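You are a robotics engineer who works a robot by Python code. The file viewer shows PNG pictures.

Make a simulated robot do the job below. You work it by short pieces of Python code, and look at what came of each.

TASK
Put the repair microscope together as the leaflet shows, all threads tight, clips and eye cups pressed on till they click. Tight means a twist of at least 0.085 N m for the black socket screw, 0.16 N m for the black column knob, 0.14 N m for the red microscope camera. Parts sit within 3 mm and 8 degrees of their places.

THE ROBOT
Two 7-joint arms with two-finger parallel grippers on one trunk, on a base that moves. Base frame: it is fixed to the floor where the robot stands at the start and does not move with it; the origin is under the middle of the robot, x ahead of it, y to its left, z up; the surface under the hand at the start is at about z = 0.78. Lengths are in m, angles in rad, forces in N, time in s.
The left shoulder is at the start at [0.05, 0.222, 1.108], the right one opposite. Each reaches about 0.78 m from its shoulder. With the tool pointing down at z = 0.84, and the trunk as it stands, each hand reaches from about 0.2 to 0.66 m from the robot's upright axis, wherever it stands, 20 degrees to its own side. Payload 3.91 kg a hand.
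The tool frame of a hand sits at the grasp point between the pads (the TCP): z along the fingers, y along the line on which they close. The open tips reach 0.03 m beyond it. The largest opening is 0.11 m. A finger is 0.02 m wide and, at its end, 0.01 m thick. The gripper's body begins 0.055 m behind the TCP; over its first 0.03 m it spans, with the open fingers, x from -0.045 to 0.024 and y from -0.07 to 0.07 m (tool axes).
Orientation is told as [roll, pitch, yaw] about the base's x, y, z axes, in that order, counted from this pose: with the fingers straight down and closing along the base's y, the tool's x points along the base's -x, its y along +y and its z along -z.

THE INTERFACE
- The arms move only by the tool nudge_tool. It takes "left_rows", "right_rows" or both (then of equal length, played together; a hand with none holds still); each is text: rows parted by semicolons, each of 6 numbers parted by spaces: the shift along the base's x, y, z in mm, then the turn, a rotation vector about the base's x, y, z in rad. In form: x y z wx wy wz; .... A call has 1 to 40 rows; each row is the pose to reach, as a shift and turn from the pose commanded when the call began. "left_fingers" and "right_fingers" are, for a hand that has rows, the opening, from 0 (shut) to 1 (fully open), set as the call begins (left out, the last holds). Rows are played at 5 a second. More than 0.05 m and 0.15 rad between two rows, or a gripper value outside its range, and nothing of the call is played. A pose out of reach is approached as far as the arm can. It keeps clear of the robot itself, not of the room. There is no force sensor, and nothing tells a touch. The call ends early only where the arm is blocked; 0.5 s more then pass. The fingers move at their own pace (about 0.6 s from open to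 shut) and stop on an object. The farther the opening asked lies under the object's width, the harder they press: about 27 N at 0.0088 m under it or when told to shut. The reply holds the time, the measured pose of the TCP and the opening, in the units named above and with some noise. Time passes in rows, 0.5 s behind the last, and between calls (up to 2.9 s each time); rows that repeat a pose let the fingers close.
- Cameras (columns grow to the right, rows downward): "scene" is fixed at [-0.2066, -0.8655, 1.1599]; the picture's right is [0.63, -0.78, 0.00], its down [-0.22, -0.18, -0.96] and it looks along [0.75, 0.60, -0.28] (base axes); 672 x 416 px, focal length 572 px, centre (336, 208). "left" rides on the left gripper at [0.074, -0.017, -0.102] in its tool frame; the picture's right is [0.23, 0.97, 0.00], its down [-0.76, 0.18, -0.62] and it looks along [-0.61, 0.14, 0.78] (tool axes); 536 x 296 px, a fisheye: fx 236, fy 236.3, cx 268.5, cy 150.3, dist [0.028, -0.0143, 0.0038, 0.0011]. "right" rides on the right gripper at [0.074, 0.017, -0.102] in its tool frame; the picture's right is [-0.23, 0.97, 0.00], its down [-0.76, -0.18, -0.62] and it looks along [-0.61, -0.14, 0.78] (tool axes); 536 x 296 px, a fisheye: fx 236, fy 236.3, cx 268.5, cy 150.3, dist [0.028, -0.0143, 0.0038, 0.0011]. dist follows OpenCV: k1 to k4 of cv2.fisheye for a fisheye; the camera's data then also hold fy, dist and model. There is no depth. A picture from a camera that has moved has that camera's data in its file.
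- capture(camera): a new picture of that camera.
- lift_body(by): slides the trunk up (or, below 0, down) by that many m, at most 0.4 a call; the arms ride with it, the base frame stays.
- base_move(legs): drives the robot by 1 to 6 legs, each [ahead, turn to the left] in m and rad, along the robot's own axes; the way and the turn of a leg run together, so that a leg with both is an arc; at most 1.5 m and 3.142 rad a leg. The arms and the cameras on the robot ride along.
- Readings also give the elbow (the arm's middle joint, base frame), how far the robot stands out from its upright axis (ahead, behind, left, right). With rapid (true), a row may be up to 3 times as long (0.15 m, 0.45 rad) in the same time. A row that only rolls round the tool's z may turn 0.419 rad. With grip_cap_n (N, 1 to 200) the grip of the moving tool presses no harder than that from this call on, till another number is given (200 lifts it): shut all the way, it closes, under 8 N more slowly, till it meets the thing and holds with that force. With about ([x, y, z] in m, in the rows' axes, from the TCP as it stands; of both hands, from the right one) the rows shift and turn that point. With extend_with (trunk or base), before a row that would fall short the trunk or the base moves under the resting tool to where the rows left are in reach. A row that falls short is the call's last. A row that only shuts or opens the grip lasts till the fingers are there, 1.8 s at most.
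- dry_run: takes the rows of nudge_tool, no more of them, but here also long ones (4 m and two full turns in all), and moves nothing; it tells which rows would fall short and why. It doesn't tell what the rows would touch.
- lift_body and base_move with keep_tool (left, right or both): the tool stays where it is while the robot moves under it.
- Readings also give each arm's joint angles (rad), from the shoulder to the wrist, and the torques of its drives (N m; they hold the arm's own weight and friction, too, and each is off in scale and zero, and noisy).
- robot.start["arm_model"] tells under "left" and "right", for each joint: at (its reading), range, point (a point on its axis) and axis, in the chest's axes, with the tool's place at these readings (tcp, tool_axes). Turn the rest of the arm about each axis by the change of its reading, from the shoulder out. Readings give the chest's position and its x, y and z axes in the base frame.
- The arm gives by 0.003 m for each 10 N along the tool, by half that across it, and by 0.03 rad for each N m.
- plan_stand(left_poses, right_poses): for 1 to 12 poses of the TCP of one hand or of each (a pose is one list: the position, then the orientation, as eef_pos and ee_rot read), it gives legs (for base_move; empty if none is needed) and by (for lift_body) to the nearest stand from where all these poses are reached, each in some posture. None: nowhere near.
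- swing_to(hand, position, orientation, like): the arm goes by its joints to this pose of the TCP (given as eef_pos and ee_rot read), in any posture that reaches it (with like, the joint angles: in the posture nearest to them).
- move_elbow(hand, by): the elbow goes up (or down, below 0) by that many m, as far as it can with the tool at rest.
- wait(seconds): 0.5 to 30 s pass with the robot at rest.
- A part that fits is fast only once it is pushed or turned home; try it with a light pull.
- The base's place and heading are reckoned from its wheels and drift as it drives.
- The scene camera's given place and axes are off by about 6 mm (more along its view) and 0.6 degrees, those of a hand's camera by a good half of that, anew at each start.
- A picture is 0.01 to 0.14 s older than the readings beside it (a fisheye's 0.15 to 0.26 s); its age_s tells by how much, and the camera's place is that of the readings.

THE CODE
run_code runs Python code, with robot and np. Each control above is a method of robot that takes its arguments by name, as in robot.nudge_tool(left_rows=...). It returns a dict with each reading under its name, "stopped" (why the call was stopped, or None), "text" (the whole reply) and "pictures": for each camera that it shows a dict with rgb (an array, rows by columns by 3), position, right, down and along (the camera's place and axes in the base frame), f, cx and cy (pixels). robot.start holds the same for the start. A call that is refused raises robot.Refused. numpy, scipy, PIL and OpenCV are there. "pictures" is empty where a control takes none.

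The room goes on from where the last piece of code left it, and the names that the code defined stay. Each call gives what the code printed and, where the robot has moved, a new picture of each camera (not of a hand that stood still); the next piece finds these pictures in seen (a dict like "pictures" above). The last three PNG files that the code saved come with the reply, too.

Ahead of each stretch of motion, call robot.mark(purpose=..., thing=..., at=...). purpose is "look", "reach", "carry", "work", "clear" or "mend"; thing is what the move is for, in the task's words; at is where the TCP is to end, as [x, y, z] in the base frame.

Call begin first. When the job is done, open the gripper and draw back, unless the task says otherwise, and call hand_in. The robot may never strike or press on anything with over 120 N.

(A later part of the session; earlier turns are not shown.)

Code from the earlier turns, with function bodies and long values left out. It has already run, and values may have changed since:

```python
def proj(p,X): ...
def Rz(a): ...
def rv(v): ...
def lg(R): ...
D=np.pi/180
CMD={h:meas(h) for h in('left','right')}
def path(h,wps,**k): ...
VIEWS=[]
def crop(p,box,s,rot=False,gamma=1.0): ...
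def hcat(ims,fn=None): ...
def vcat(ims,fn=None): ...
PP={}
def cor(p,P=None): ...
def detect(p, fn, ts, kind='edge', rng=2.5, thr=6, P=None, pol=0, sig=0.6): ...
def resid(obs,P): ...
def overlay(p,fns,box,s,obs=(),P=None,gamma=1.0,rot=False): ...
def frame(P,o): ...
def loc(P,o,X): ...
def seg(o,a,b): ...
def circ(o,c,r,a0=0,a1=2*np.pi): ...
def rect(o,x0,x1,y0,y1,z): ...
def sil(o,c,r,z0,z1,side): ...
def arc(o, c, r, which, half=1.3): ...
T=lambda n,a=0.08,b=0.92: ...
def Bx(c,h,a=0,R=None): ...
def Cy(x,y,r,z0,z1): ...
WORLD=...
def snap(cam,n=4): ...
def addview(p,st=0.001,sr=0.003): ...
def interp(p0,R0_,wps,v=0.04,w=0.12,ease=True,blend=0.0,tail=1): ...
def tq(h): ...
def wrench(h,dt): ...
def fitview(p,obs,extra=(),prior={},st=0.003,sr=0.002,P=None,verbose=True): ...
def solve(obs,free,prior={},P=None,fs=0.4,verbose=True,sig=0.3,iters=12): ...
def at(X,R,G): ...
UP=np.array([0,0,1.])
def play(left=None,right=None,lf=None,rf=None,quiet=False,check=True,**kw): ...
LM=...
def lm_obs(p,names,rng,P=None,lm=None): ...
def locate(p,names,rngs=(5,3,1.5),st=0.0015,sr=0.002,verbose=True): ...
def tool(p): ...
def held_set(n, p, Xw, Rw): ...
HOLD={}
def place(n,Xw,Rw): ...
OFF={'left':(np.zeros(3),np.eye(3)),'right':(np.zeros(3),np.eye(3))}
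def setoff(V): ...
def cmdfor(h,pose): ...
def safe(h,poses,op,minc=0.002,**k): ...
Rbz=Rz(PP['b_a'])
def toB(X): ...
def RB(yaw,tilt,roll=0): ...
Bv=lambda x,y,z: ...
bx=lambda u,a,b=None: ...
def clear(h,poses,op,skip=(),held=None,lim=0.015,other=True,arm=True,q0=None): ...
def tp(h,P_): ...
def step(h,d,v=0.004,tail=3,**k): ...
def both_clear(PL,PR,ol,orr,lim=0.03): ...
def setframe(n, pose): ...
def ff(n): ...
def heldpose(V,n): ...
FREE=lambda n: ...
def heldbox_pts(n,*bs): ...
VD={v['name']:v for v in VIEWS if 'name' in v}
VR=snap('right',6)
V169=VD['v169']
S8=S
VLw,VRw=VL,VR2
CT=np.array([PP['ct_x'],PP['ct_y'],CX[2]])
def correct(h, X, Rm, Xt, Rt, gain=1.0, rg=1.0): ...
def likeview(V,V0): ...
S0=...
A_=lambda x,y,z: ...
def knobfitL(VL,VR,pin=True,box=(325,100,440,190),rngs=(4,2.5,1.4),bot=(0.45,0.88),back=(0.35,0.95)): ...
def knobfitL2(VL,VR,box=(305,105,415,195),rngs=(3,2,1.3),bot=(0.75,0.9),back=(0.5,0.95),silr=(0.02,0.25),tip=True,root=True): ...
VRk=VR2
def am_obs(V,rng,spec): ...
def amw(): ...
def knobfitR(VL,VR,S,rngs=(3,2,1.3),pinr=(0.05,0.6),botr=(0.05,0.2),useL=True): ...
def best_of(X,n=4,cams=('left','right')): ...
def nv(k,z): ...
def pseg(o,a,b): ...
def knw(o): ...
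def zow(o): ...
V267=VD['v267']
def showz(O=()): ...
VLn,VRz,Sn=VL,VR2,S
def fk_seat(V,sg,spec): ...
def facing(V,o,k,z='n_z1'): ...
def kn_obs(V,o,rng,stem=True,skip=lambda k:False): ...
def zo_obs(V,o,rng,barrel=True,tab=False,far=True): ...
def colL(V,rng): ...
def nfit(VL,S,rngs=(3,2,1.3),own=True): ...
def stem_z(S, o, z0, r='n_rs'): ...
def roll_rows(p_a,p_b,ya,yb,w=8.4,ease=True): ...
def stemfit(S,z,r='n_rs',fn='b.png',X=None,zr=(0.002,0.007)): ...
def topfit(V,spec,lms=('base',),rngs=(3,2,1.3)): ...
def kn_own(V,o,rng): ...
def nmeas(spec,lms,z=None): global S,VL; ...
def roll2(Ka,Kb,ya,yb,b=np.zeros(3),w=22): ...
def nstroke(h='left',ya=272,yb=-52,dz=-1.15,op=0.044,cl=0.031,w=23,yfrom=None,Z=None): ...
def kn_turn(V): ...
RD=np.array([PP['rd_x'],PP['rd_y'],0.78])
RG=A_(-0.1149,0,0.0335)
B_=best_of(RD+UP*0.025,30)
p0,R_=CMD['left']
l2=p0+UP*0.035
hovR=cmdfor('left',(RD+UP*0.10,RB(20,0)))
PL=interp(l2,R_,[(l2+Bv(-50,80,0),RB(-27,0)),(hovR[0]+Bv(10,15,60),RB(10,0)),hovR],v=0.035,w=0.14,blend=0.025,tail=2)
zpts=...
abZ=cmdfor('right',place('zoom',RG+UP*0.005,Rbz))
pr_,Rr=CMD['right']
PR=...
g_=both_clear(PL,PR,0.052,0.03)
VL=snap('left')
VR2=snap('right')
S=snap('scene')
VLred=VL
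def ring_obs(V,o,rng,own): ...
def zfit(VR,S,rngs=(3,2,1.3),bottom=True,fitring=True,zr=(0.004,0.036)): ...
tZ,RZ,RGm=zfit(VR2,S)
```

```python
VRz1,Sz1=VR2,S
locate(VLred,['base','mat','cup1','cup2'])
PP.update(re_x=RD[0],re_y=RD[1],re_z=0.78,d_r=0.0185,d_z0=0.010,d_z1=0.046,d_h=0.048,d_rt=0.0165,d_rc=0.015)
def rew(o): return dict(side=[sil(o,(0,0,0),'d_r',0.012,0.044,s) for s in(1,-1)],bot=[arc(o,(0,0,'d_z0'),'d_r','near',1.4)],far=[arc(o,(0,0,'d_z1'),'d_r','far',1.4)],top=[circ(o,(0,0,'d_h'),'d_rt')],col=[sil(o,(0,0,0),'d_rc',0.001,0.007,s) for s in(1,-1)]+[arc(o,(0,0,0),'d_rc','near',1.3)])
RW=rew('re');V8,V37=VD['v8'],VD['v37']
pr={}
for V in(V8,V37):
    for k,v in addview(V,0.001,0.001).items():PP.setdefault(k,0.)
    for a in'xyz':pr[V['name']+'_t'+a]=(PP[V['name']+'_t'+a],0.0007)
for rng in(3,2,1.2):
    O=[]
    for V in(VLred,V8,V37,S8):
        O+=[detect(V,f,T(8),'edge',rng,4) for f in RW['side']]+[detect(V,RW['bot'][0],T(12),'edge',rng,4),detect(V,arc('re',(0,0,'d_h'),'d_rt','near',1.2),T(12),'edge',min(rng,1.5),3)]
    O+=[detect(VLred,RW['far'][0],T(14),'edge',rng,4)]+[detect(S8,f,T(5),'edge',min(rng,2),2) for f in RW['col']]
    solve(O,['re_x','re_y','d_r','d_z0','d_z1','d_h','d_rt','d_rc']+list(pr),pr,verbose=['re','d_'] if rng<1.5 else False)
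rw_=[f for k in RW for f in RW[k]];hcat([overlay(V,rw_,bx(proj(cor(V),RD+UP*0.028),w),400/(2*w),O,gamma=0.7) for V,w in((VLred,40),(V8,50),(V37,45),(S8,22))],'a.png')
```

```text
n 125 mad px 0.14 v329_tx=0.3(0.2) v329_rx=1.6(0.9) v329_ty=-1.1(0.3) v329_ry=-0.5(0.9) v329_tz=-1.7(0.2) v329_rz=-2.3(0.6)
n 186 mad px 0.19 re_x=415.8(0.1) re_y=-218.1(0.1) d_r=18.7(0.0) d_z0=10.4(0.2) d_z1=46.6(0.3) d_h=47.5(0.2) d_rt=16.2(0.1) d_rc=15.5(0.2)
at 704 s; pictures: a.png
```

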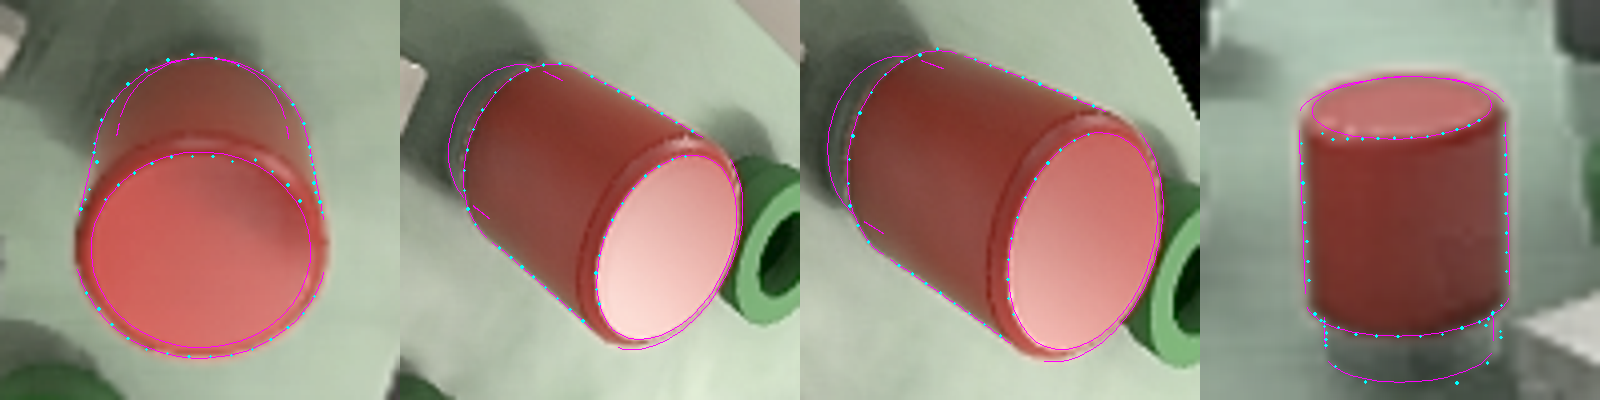

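```python
RD=loc(PP,'re',[0,0,0]);setoff(VLred);CORL=np.array([-0.0014,0.0003,0.0018])
pkR=cmdfor('left',at(RD+UP*0.025,RB(20,0),np.array([0,0,0.0295])-CORL))
PL=path('left',[pkR],v=0.016,tail=2);safe('left',tp('left',PL),0.052,skip=('red',),other=False)
tg=correct('right',tZ+Bv(0,0.2,0),RZ,RGm+UP*0.002,Rbz,rg=0.6);PR=path('right',[tg],v=0.002,tail=2)
robot.mark(purpose='carry',thing='zoom body (left hand reaches for the red camera)',at=list(map(float,tg[0])))
play(left=PL,right=PR)
VL=snap('left');VR2=snap('right');S=snap('scene');likeview(S,S0);likeview(VR2,VRz1);likeview(VL,VLred)
tZ,RZ,RGm=zfit(VR2,S,fitring=False)
def re_obs(V,o,rng,far=True):
    RW=rew(o);return [detect(V,arc(o,(0,0,'d_z0'),'d_r','near',1.0),T(12),'edge',rng,3),detect(V,arc(o,(0,0,'d_z1'),'d_r','far',0.9),T(12),'edge',rng,3),detect(V,arc(o,(0,0,'d_h'),'d_rt','near',1.2),T(12),'edge',min(rng,2),3)]
for rng in(4,2.5,1.3):O=re_obs(VL,'re',rng)+lm_obs(VL,['base','mat','cup1'],rng);fitview(VL,O,st=0.002,sr=0.002,verbose=rng<1.5)
t_,R_=tool(VL);print('red in tool',((RD-t_)@R_+CORL)*1000);overlay(VL,rw_,(205,60,325,190),5,O).save('b.png')
```

```text
left 7 rows; near: finger-base 6.1@4 | ik err 0.0000 margin 0.39 q_end [ 1.22  0.41 -1.89  2.05 -2.08  1.33 -1.07]
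left pos [ 0.4182 -0.2163  0.8334] rpy(deg) [-0.1  0.2 11.7] open 0.0522 err mm [0.9 1.7 0.9] deg [ 0.33 -0.03  0.21] q [ 1.31  0.38 -1.98  2.05 -2.03  1.26 -1.03]
right pos [ 0.475  -0.3439  1.0525] rpy(deg) [ 0.1  0.1 -8.1] open 0.0297 err mm [-0.  -1.1 -1.6] deg [0.34 0.12 0.35] q [ 1.52  0.53 -1.37  2.05  1.62 -1.75  1.56]
v332 left exact [ 0.4178 -0.2175  0.8334] rpy [-0.09  0.23 11.68] err mm [0.54 0.46 0.86] deg [0.29 0.03 0.15] open 0.0522
v333 right exact [ 0.4735 -0.3428  1.0531] rpy [-0.07  0.08 -8.17] err mm [-1.56 -0.02 -0.99] deg [0.15 0.11 0.32] open 0.0297
ring [ 0.56  0.97 -0.85] [0.2, -0.0, -0.22, 0.37, -0.01, 0.12, 0.63, -0.02, -0.01, -0.08]
hold [0.53 1.22 2.05]
zoom - ring [ 0.99  2.07 -0.72] [0.77 0.99 0.33] [0.72, -0.08, 0.31, 0.21, 0.12, -0.25, 0.1, -0.87, 0.46, 0.24, 0.01]
n 114 mad px 0.25 v332_tx=-0.0(0.1) v332_rx=2.1(0.7) v332_ty=0.7(0.2) v332_ry=-0.2(0.9) v332_tz=-1.6(0.1) v332_rz=-2.4(0.5)
red in tool [ 0.7447 -0.6267 53.6891]
at 705 s; pictures: scene, right, left, a.png, b.png
```

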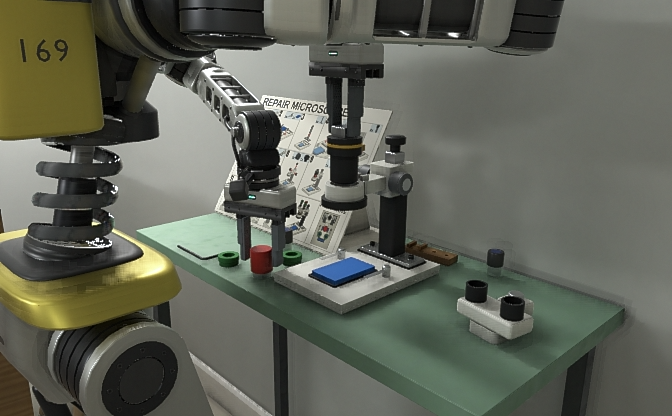

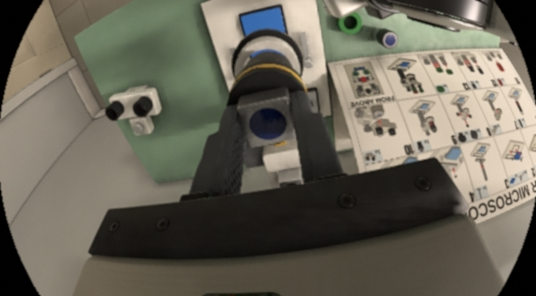

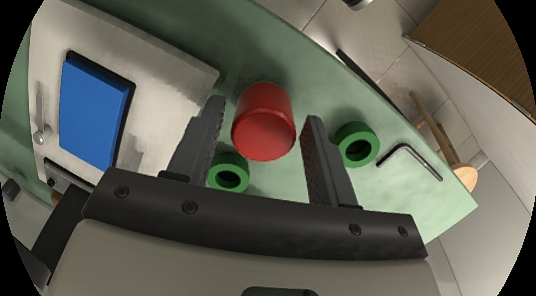

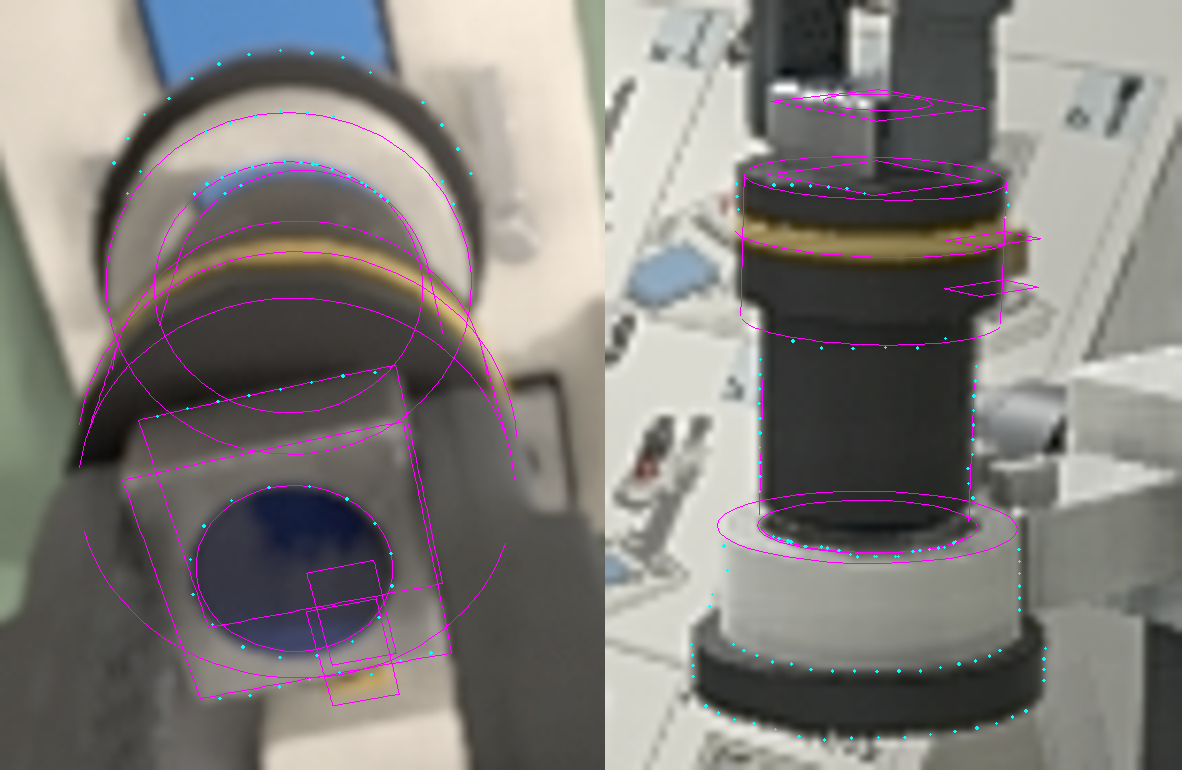

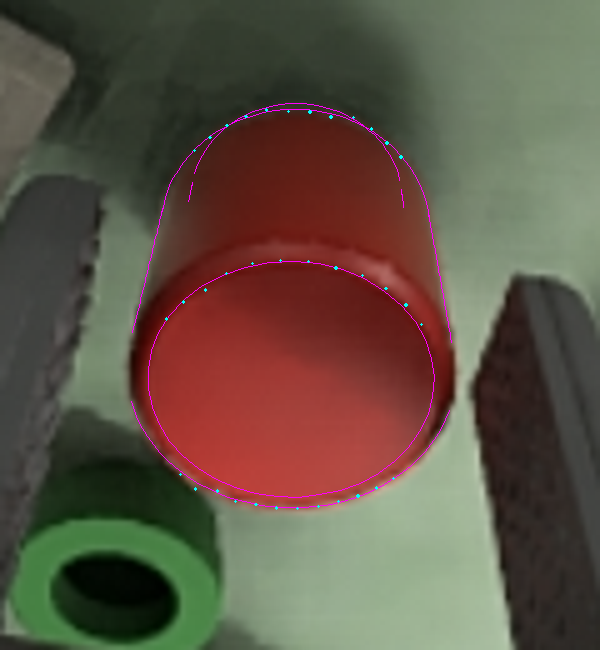

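```python
def zfit2(VR,S,rngs=(2.5,1.6,1.2),zr=(0.006,0.036),ownbot=True):
    for rng in rngs:O1=ring_obs(VR,'rg',rng,True);fitview(VR,O1,st=0.002,sr=0.002,verbose=False)
    # scene: sideways shift of the ring and of the zoom body
    d=RGm-cor(S)['position'];d[2]=0;d/=np.linalg.norm(d);rt=np.cross(d,UP);PP.update(l1=0.,l2=0.)
    o1=lambda P:(RGm+rt*P['l1'],Rbz)
    for rng in rngs:OS1=ring_obs(S,o1,min(rng,1.6),False);solve([OS1[i] for i in(1,3,4,5)],['l1'],verbose=False,fs=1)
    t_,R_=heldpose(VR,'zoom');PP['h2']=t_[2]-RGm[2];o2=lambda P:(RGm+rt*P['l2']+UP*P['h2'],Rbz)
    for rng in rngs:
        OS2=([detect(S,sil(o2,(0,0,0),'z_r0',*zr,s),T(10),'edge',min(rng,2),3) for s in(1,-1)] if zr else [])+[detect(S,sil(o2,(0,0,0),'z_r1',a,b,s),T(3),'edge',min(rng,2),3) for s in(1,-1) for a,b in((0.063,0.069),(0.044,0.05))]
        solve(OS2,['l2'],verbose=False,fs=1)
    dd=(t_-RGm)@Rbz*1000;sl=(PP['l2']-PP['l1'])*1e3;r2=(rt@Rbz)[:2];x=(sl-r2[1]*dd[1])/r2[0]
    print('own hold',np.round(dd,2),np.round(lg(Rbz.T@R_)/D,2),'scene sideways %.2f (own predicts %.2f) -> x %.2f'%(sl,dd[:2]@r2,x),'ring l1 %.2f'%(PP['l1']*1e3))
    setframe('zh',(t_,R_));ZH=zow(ff('zh'));rw=[circ('rg',(0,0,0),'a_ro'),circ('rg',(0,0,0),'a_ri')];zw=[f for k in ZH for f in ZH[k]]
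    hcat([overlay(VR,rw+zw,(215,20,325,160),5.5,O1,gamma=0.7),overlay(S,rw+zw,(310,115,385,215),7.7,OS1+OS2,gamma=0.7)],'a.png');return dd,x
held_set('zoom',VRz1,RGm+Bv(-0.05,-3.27,4.78),Rbz@rv(np.array([0.3,0.1,0.1])*D));print(HOLD['zoom'][0]*1000)
zfit2(VRz1,Sz1);dd,x_=zfit2(VR2,S)
```

```text
[ -0.7173   0.4519 101.7596]
own hold [-0.19 -3.25  5.41] [0.22 0.05 0.12] scene sideways 1.88 (own predicts 2.13) -> x -0.53 ring l1 0.50
own hold [0.22 1.57 4.76] [0.18 0.07 0.15] scene sideways -0.77 (own predicts -0.94) -> x 0.45 ring l1 0.48
at 705 s; pictures: a.png
```

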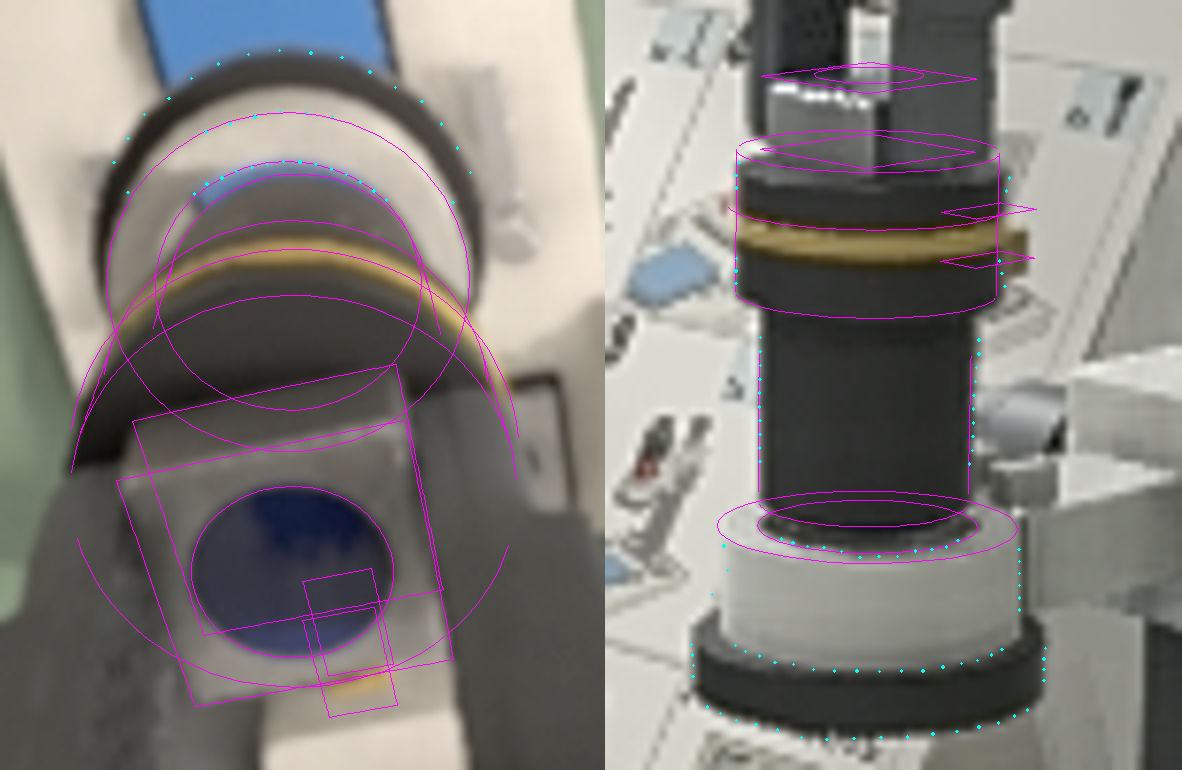

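```python
br0=tq('right');p0,R_=CMD['right'];p1=p0+Bv(-0.1,-1.3,0)
PR=[(p1,R_)]*2+interp(p1,R_,[(p1-UP*0.009,R_)],v=0.0025,tail=2);pl,Rl=CMD['left']
robot.mark(purpose='carry',thing='zoom body (left hand closes on the red camera)',at=list(map(float,PR[-1][0])))
play(right=PR,left=[(pl+Rl@[0.0006,-0.0005,0],Rl)],lf=0,grip_cap_n=200)
VL=snap('left');VR2=snap('right');S=snap('scene');likeview(S,S0);likeview(VR2,VRz1);likeview(VL,VLred);print(wrench('right',tq('right')-br0)@Rbz)
dd,x_=zfit2(VR2,S,zr=(0.014,0.036));VLrb=VL
```

```text
left pos [ 0.4158 -0.2161  0.8332] rpy(deg) [-0.2  0.2 11.7] open 0.0366 err mm [-1.   2.5  0.7] deg [ 0.22 -0.05  0.21] q [ 1.31  0.38 -1.98  2.05 -2.04  1.26 -1.03]
right pos [ 0.4754 -0.3447  1.045 ] rpy(deg) [ 0.1  0.2 -8.1] open 0.0297 err mm [ 0.7 -0.7 -0.1] deg [0.35 0.17 0.35] q [ 1.51  0.53 -1.38  2.06  1.6  -1.74  1.56]
v335 left exact [ 0.4181 -0.2162  0.8337] rpy [-0.03  0.29 11.73] err mm [1.28 2.4  1.2 ] deg [0.33 0.09 0.19] open 0.0366
v336 right exact [ 0.4747 -0.3436  1.0448] rpy [-0.04  0.06 -8.14] err mm [-0.01  0.42 -0.27] deg [0.17 0.09 0.34] open 0.0297
[-0.4652 -0.2713 -0.8   ]
own hold [-0.1   0.15 -2.55] [0.21 0.07 0.17] scene sideways 0.31 (own predicts -0.18) -> x 0.57 ring l1 0.45
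at 708 s; pictures: scene, right, left, a.png
```

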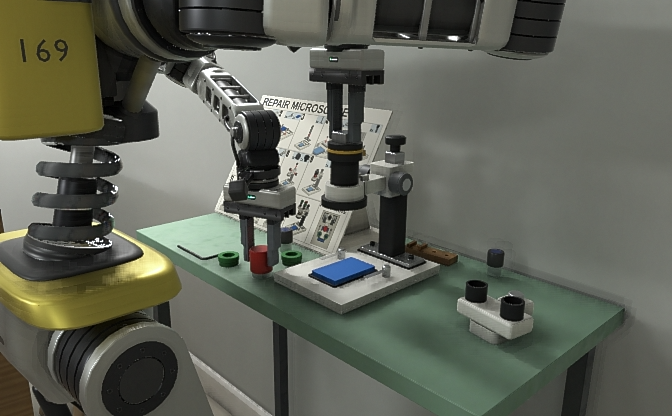

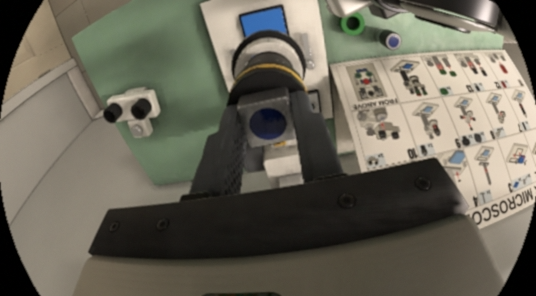

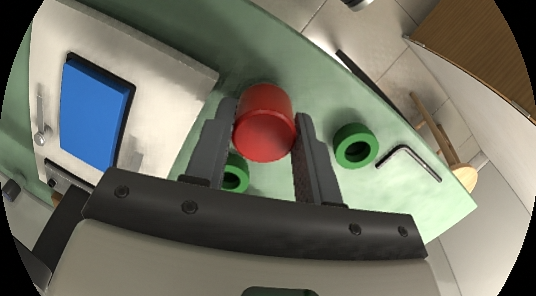

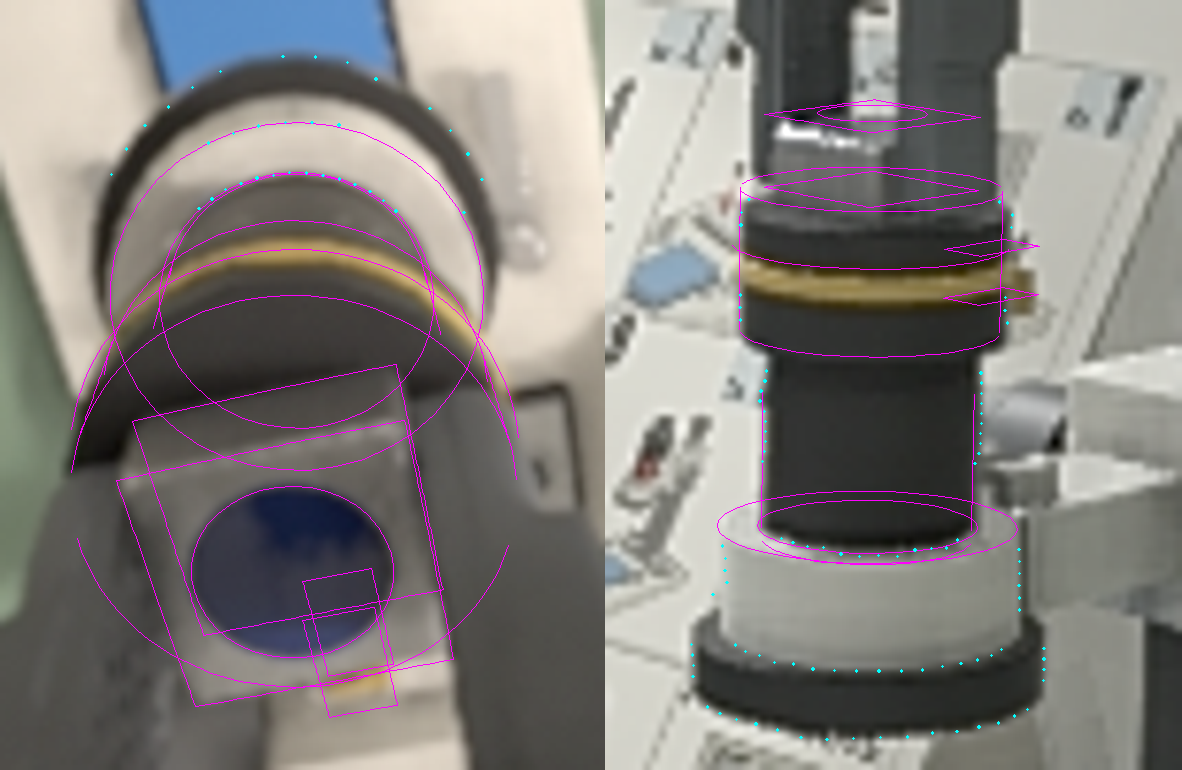

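```python
p0,R_=CMD['right'];Rn=Rz(-0.5*D)@R_
PR=path('right',[(p0-UP*0.026,Rn)],v=0.008,tail=0)+interp(p0-UP*0.026,Rn,[(p0-UP*0.0345,Rn)],v=0.0028,ease=False,tail=2)
robot.mark(purpose='carry',thing='zoom body',at=list(map(float,PR[-1][0])))
play(right=PR)
VR2=snap('right');S=snap('scene');likeview(S,S0);likeview(VR2,VRz1);print(wrench('right',tq('right')-br0)@Rbz)
t_,R_=heldpose(VR2,'zoom');print((t_-RGm)@Rbz*1000)
setframe('zh',(RGm-UP*0.0425,Rbz));ZH=zow(ff('zh'));zw=ZH['body']+ZH['boss']+ZH['boss0']+ZH['tab']
hcat([crop(VR2,(215,30,325,170),5,gamma=0.7),crop(S,(315,135,395,215),8,gamma=0.7),overlay(S,zw,(315,135,395,215),8,gamma=0.7)],'a.png')
```

```text
right pos [ 0.473  -0.3436  1.0106] rpy(deg) [-0.6 -0.3 -8.7] open 0.0297 err mm [-1.7  0.4 -0. ] deg [-0.4  -0.18  0.27] q [ 1.45  0.53 -1.44  2.07  1.5  -1.69  1.57]
v338 right exact [ 0.4729 -0.344   1.0106] rpy [-0.51 -0.32 -8.75] err mm [-1.86  0.07 -0.04] deg [-0.34 -0.22  0.24] open 0.0297
[ 0.9531 -0.9704 -0.6   ]
[ -0.3832  -1.3464 -39.1183]
at 710 s; pictures: scene, right, a.png
```

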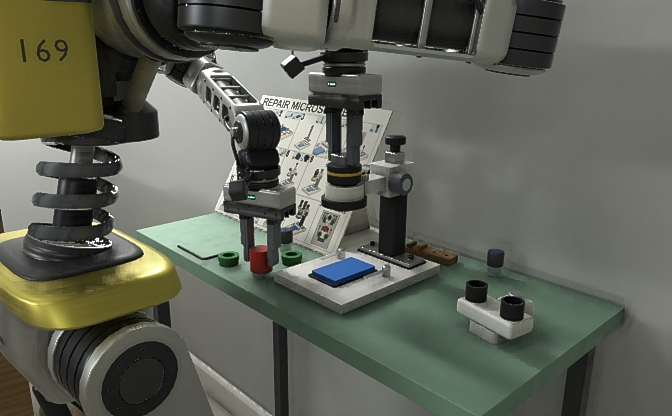

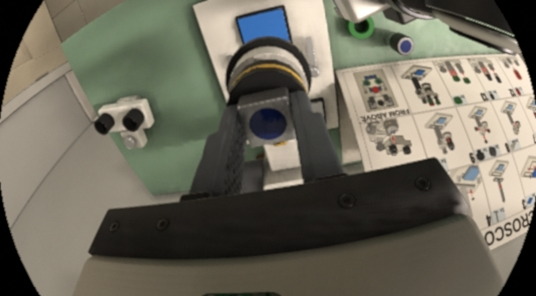

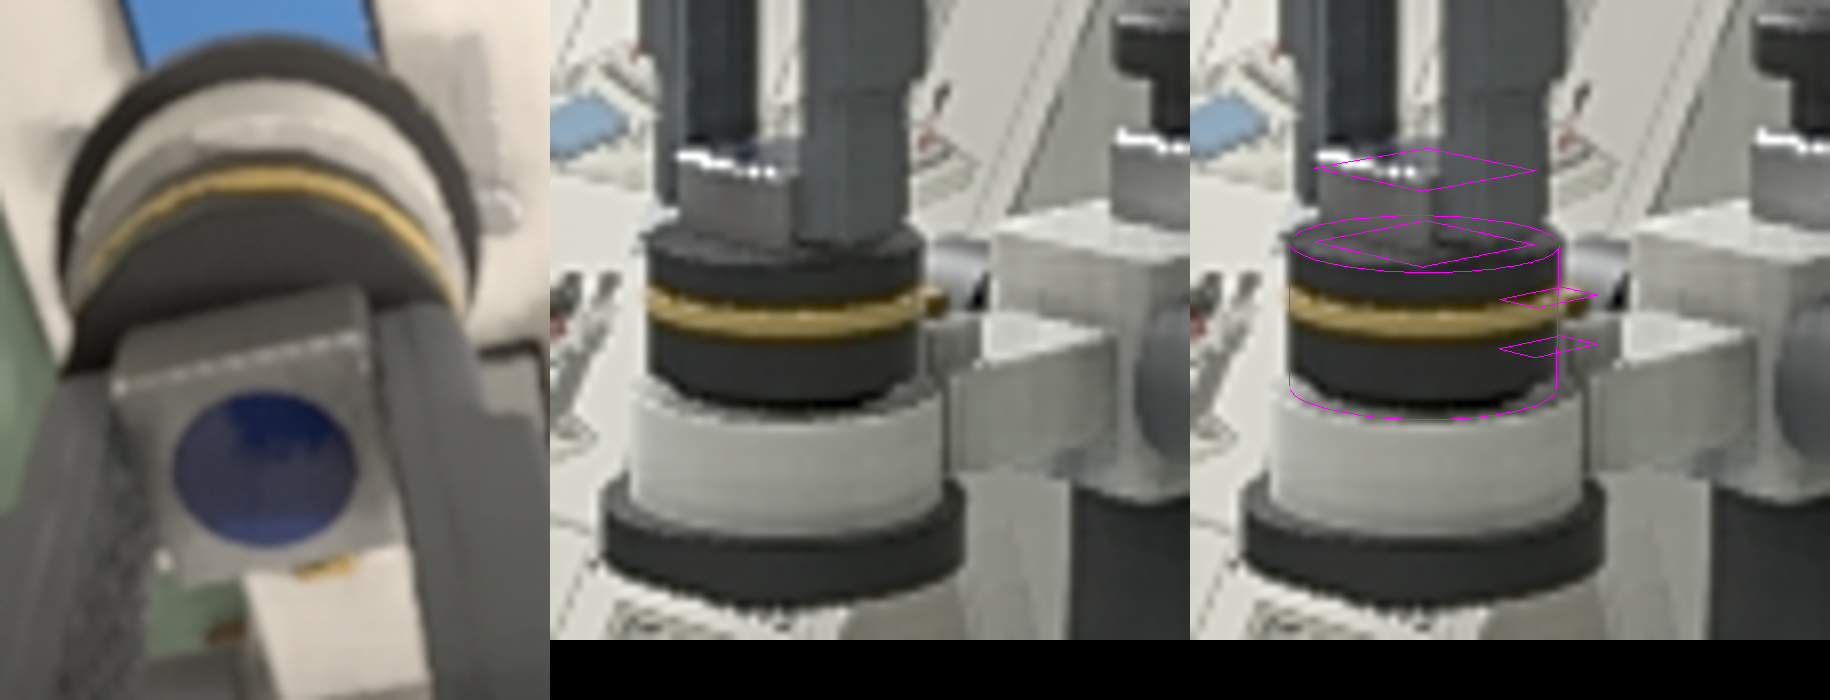

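```python
Sprev=S;robot.mark(purpose='work',thing='zoom body',at=list(map(float,CMD['right'][0]-UP*0.0055)))
step('right',(0,0,-6),v=0.002,tail=2)
VR2=snap('right');S=snap('scene');likeview(S,S0);likeview(VR2,VRz1);print(wrench('right',tq('right')-br0)@Rbz)
t_,R_=heldpose(VR2,'zoom');print((t_-RGm)@Rbz*1000)
hcat([crop(VR2,(215,30,325,170),5,gamma=0.7),crop(S,(315,135,395,215),8,gamma=0.7),overlay(S,zw,(315,135,395,215),8,gamma=0.7)],'a.png')
```

```text
right pos [ 0.474  -0.3441  1.0079] rpy(deg) [-0.3 -0.2 -8.7] open 0.0297 err mm [-0.7 -0.1  3.3] deg [-0.16 -0.1   0.27] q [ 1.44  0.54 -1.44  2.07  1.5  -1.68  1.56]
v340 right exact [ 0.4728 -0.3439  1.0071] rpy [-0.21 -0.34 -8.72] err mm [-1.93  0.12  2.5 ] deg [-0.05 -0.29  0.27] open 0.0297
[-0.1203 -1.2311  6.1   ]
[ -0.4135  -0.7839 -42.5817]
at 712 s; pictures: scene, right, a.png
```

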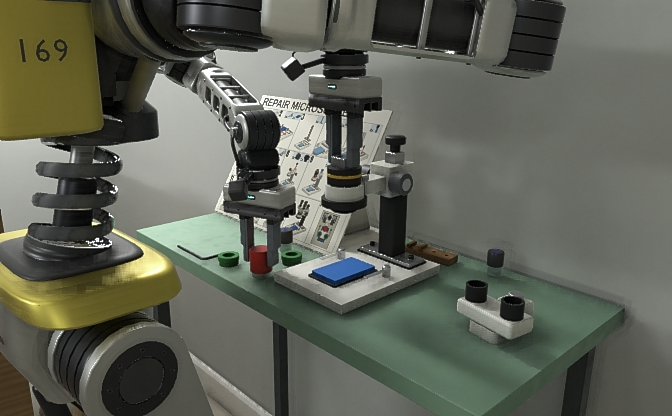

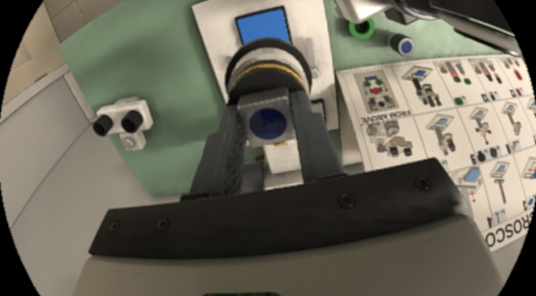

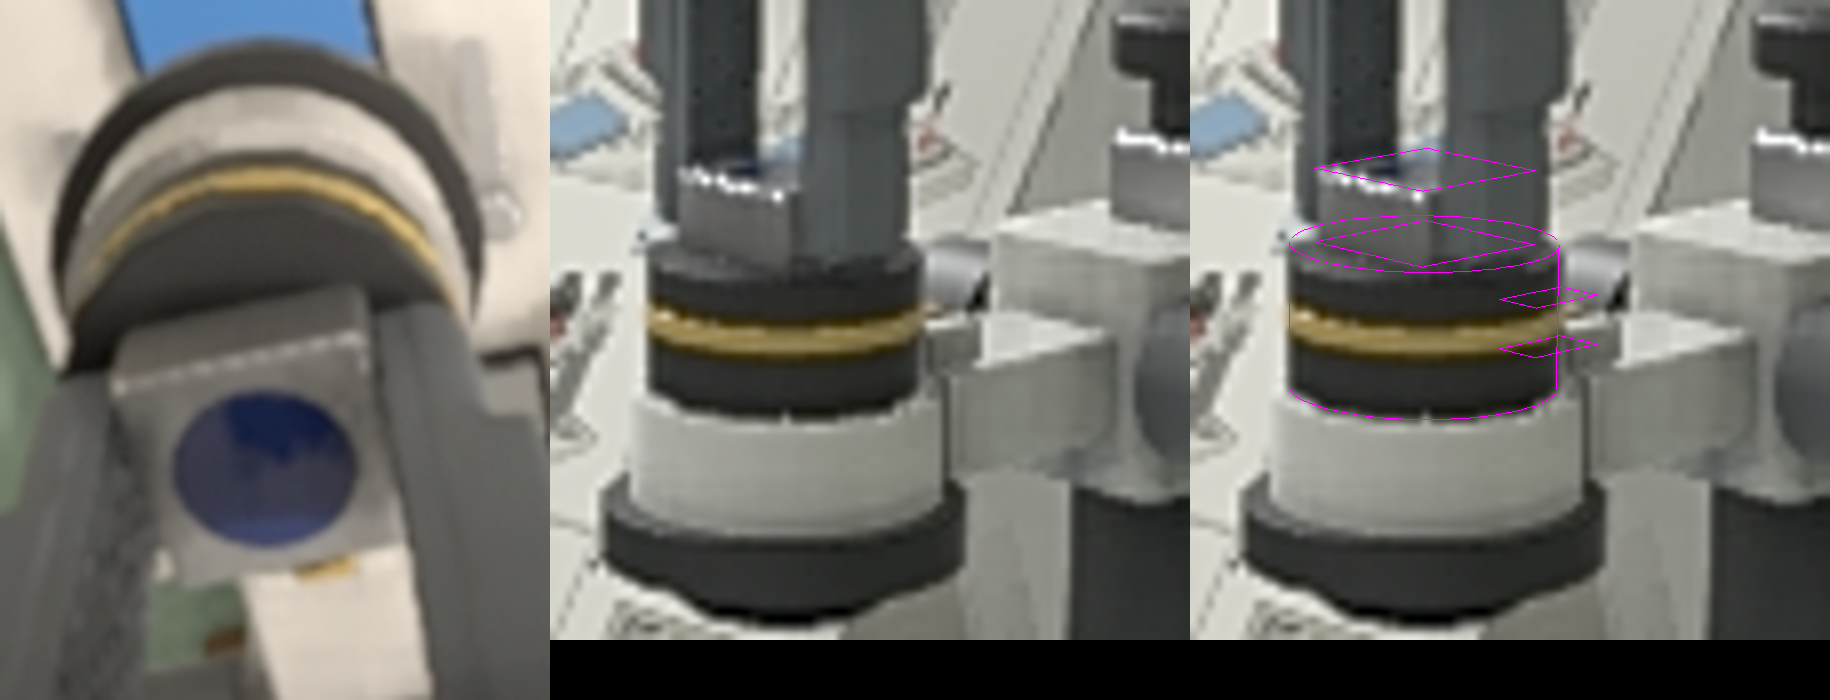

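```python
ZT=RGm-UP*0.0425;WORLD['zoomM']=[Cy(*RGm[:2],0.027,RGm[2],RGm[2]+0.0285),Bx(RGm+UP*0.0355,(0.015,0.015,0.0072),PP['b_a'])]
a0=-0.32;c0=np.array([0.47145,-0.6009])+0.008*np.array([np.cos(a0),np.sin(a0)])
PP.update(he_x=c0[0],he_y=c0[1],he_z=0.78,he_a=a0,h_xt=0.008,h_yt=0.031,h_ro=0.014,h_ri=0.0115,h_zt=0.061,h_u0=0.028,h_u1=0.018,h_uw=0.048,h_z0=0.022,h_z1=0.041,h_l0=0.022,h_l1=0.022,h_lw=0.022,h_p1=0.05,h_pw=0.016,h_pz0=0.022,h_pz1=0.041,h_xs=0.035,h_rs=0.009,h_zs=0.053)
def hew(o):
    d=dict(upT=rect(o,'-h_u0','h_u1','-h_uw','h_uw','h_z1'),upB=rect(o,'-h_u0','h_u1','-h_uw','h_uw','h_z0'),loB=rect(o,'-h_l0','h_l1','-h_lw','h_lw',0),loV=[seg(o,(x,y,0),(x,y,'h_z0')) for x in('-h_l0','h_l1') for y in('-h_lw','h_lw')],
      poT=rect(o,'h_u1','h_p1','-h_pw','h_pw','h_pz1'),poB=rect(o,'h_u1','h_p1','-h_pw','h_pw','h_pz0'),stub=[circ(o,('h_xs',0,'h_zs'),'h_rs'),arc(o,('h_xs',0,'h_pz1'),'h_rs','near',1.5)])
    d['tubeO']=[circ(o,('-h_xt',y,'h_zt'),'h_ro') for y in('-h_yt','h_yt')];d['tubeI']=[circ(o,('-h_xt',y,'h_zt'),'h_ri') for y in('-h_yt','h_yt')]
    d['tubeB']=[arc(o,('-h_xt',y,'h_z1'),'h_ro','near',1.4) for y in('-h_yt','h_yt')];d['tubeS']=[sil(o,('-h_xt',y,0),'h_ro','h_z1','h_zt',s) for y in('-h_yt','h_yt') for s in(1,-1)]
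    return d
V300=VD['v300'] if 'v300' in VD else [v for v in VIEWS if v.get('name')=='v300'][0];VD.update({v['name']:v for v in VIEWS if 'name' in v})
HV=[(S8,45),(VR,70),(VD['v243'],85),(VRz,60),(V300,65),(VRk,60),(V267,40),(VLw,35)]
def showh(O=(),vs=None,fn='a.png',o='he',s=500):
    HW=hew(o);hw=[f for k in HW for f in HW[k]];c=loc(PP,o,[0.005,0,0.035])
    ims=[overlay(V,hw,bx(proj(cor(V),c),w),s/(2*w),O,gamma=0.7) for V,w in (vs or HV)];vcat([hcat(ims[i:i+3]) for i in range(0,len(ims),3)],fn)
showh(vs=HV[:6])
```

```text
at 712 s; pictures: a.png
```

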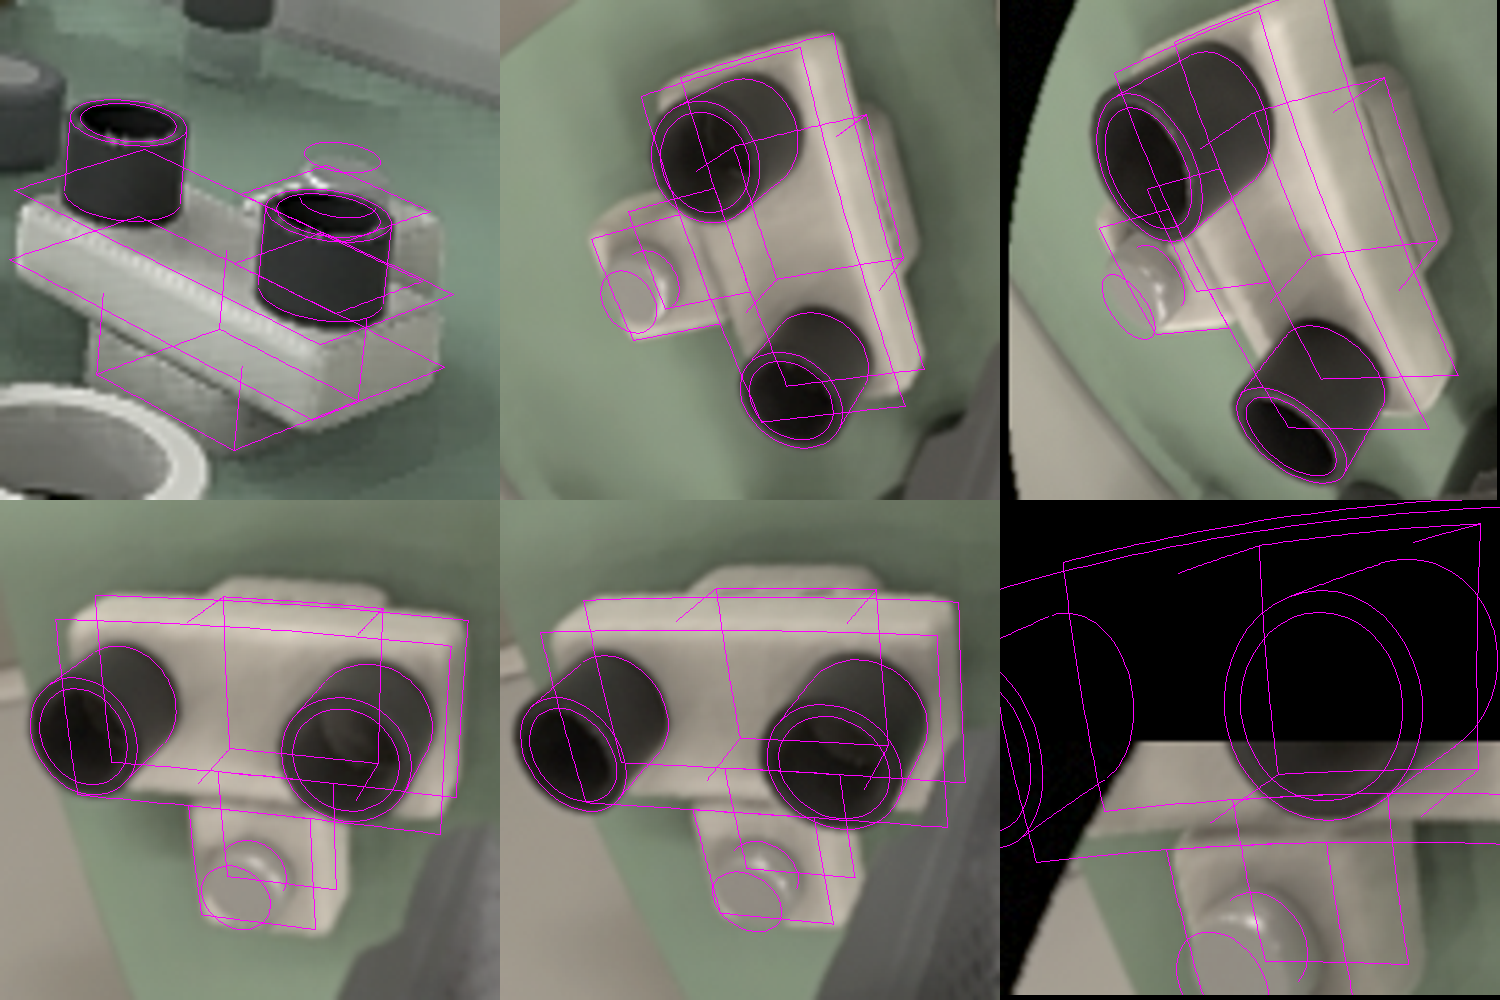

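```python
c=loc(PP,'he',[0.005,0,0.025]);cand=[]
for V in VIEWS:
    if V['cam']=='scene' or 'name' not in V:continue
    q=cor(V);d=c-q['position']
    if d@q['along']<=0:continue
    u=proj(q,c)
    if 25<u[0]<511 and 12<u[1]<200 and np.hypot(u[0]-268,u[1]-150)<265:
        dl=frame(PP,'he')[1].T@(-d);cand.append((V['name'],V['cam'][0],int(np.linalg.norm(d)*1000),int(np.degrees(np.arctan2(dl[1],dl[0]))),int(np.degrees(np.arcsin(dl[2]/np.linalg.norm(d)))),tuple(np.round(u).astype(int).tolist())))
print([c_ for c_ in cand if abs(c_[3])<125])
```

```text
[('v40', 'l', 311, 124, 32, (30, 90)), ('v55', 'r', 386, 100, 44, (82, 68)), ('v58', 'r', 388, 100, 45, (84, 67)), ('v60', 'r', 384, 100, 44, (82, 67)), ('v62', 'r', 384, 100, 44, (82, 67)), ('v64', 'r', 382, 100, 44, (81, 68)), ('v66', 'r', 385, 100, 45, (84, 66)), ('v68', 'r', 385, 100, 45, (84, 67)), ('v70', 'r', 385, 99, 44, (82, 67)), ('v72', 'r', 384, 100, 44, (83, 67)), ('v74', 'r', 384, 100, 45, (83, 68)), ('v76', 'r', 384, 100, 44, (83, 67)), ('v79', 'r', 384, 100, 44, (83, 67)), ('v81', 'r', 382, 100, 44, (81, 69)), ('v86', 'r', 434, 93, 50, (101, 38)), ('v90', 'r', 434, 94, 50, (101, 38)), ('v170', 'r', 531, 87, 38, (329, 183)), ('v176', 'r', 382, 109, 29, (36, 98)), ('v178', 'r', 378, 109, 28, (33, 104)), ('v180', 'r', 378, 109, 28, (33, 105)), ('v182', 'r', 385, 108, 27, (42, 113)), ('v184', 'r', 392, 108, 27, (53, 122)), ('v186', 'r', 397, 107, 26, (62, 128)), ('v188', 'r', 390, 108, 27, (49, 116)), ('v249', 'r', 438, 110, 50, (121, 80)), ('v258', 'r', 433, 110, 50, (116, 79)), ('v261', 'r', 418, 110, 48, (112, 84)), ('v264', 'r', 414, 110, 48, (109, 85)), ('v267', 'r', 371, 110, 41, (87, 103)), ('v270', 'r', 369, 110, 41, (86, 105)), ('v272', 'l', 463, 105, 27, (347, 17)), ('v273', 'r', 369, 110, 41, (88,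 106)), ('v274', 'l', 452, 105, 28, (348, 20)), ('v275', 'r', 369, 110, 41, (88, 106)), ('v276', 'l', 442, 105, 29, (349, 23)), ('v279', 'l', 441, 106, 29, (349, 23)), ('v281', 'l', 446, 106, 29, (349, 22)), ('v283', 'l', 442, 105, 28, (351, 23)), ('v286', 'l', 442, 105, 29, (350, 23)), ('v289', 'l', 442, 105, 29, (350, 23)), ('v292', 'l', 442, 105, 29, (350, 23)), ('v294', 'l', 473, 105, 26, (346, 15)), ('v305', 'l', 479, 91, 45, (199, 163)), ('v307', 'l', 474, 91, 45, (198, 165)), ('v309', 'l', 445, 69, 49, (415, 91)), ('v311', 'l', 444, 69, 49, (415, 90)), ('v313', 'l', 440, 69, 48, (416, 92)), ('v316', 'l', 441, 69, 48, (417, 94)), ('v318', 'l', 452, 98, 47, (130, 117)), ('v320', 'l', 450, 98, 46, (130, 117)), ('v322', 'l', 448, 98, 46, (129, 117)), ('v324', 'l', 448, 98, 46, (129, 116)), ('v326', 'l', 447, 98, 46, (128, 118)), ('v327', 'l', 445, 98, 46, (127, 117)), ('v330', 'r', 458, 123, 50, (140, 107)), ('v333', 'r', 460, 122, 49, (138, 108)), ('v336', 'r', 454, 123, 49, (137, 110)), ('v338', 'r', 427, 123, 45, (130, 120)), ('v340', 'r', 424, 123, 45, (128, 122))]
at 712 s; pictures: none, as the robot has not moved
```

```python
PP.update(h_l0=0.027,h_pz0=0.0,h_zs=0.049)
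vs=[(VD['v311'],30),(VD['v313'],30),(VD['v40'],36),(VD['v186'],30),(V267,34),(VD['v283'],24)]
for V,w in vs[2:4]+vs[5:]:
    if V['name']+'_tx' not in PP:locate(V,['base','mat'],verbose=False)
vcat([hcat([crop(V,bx(proj(cor(V),c),w),500/(2*w),gamma=0.9) for V,w in vs[i:i+3]]) for i in(0,3)],'b.png');showh(vs=vs)
hcat([crop(S,(450,270,545,355),10,gamma=0.8),crop(V169,bx(proj(cor(V169),c),50),8.5,gamma=0.9)],'c.png')
```

```text
at 712 s; pictures: b.png, a.png, c.png
```

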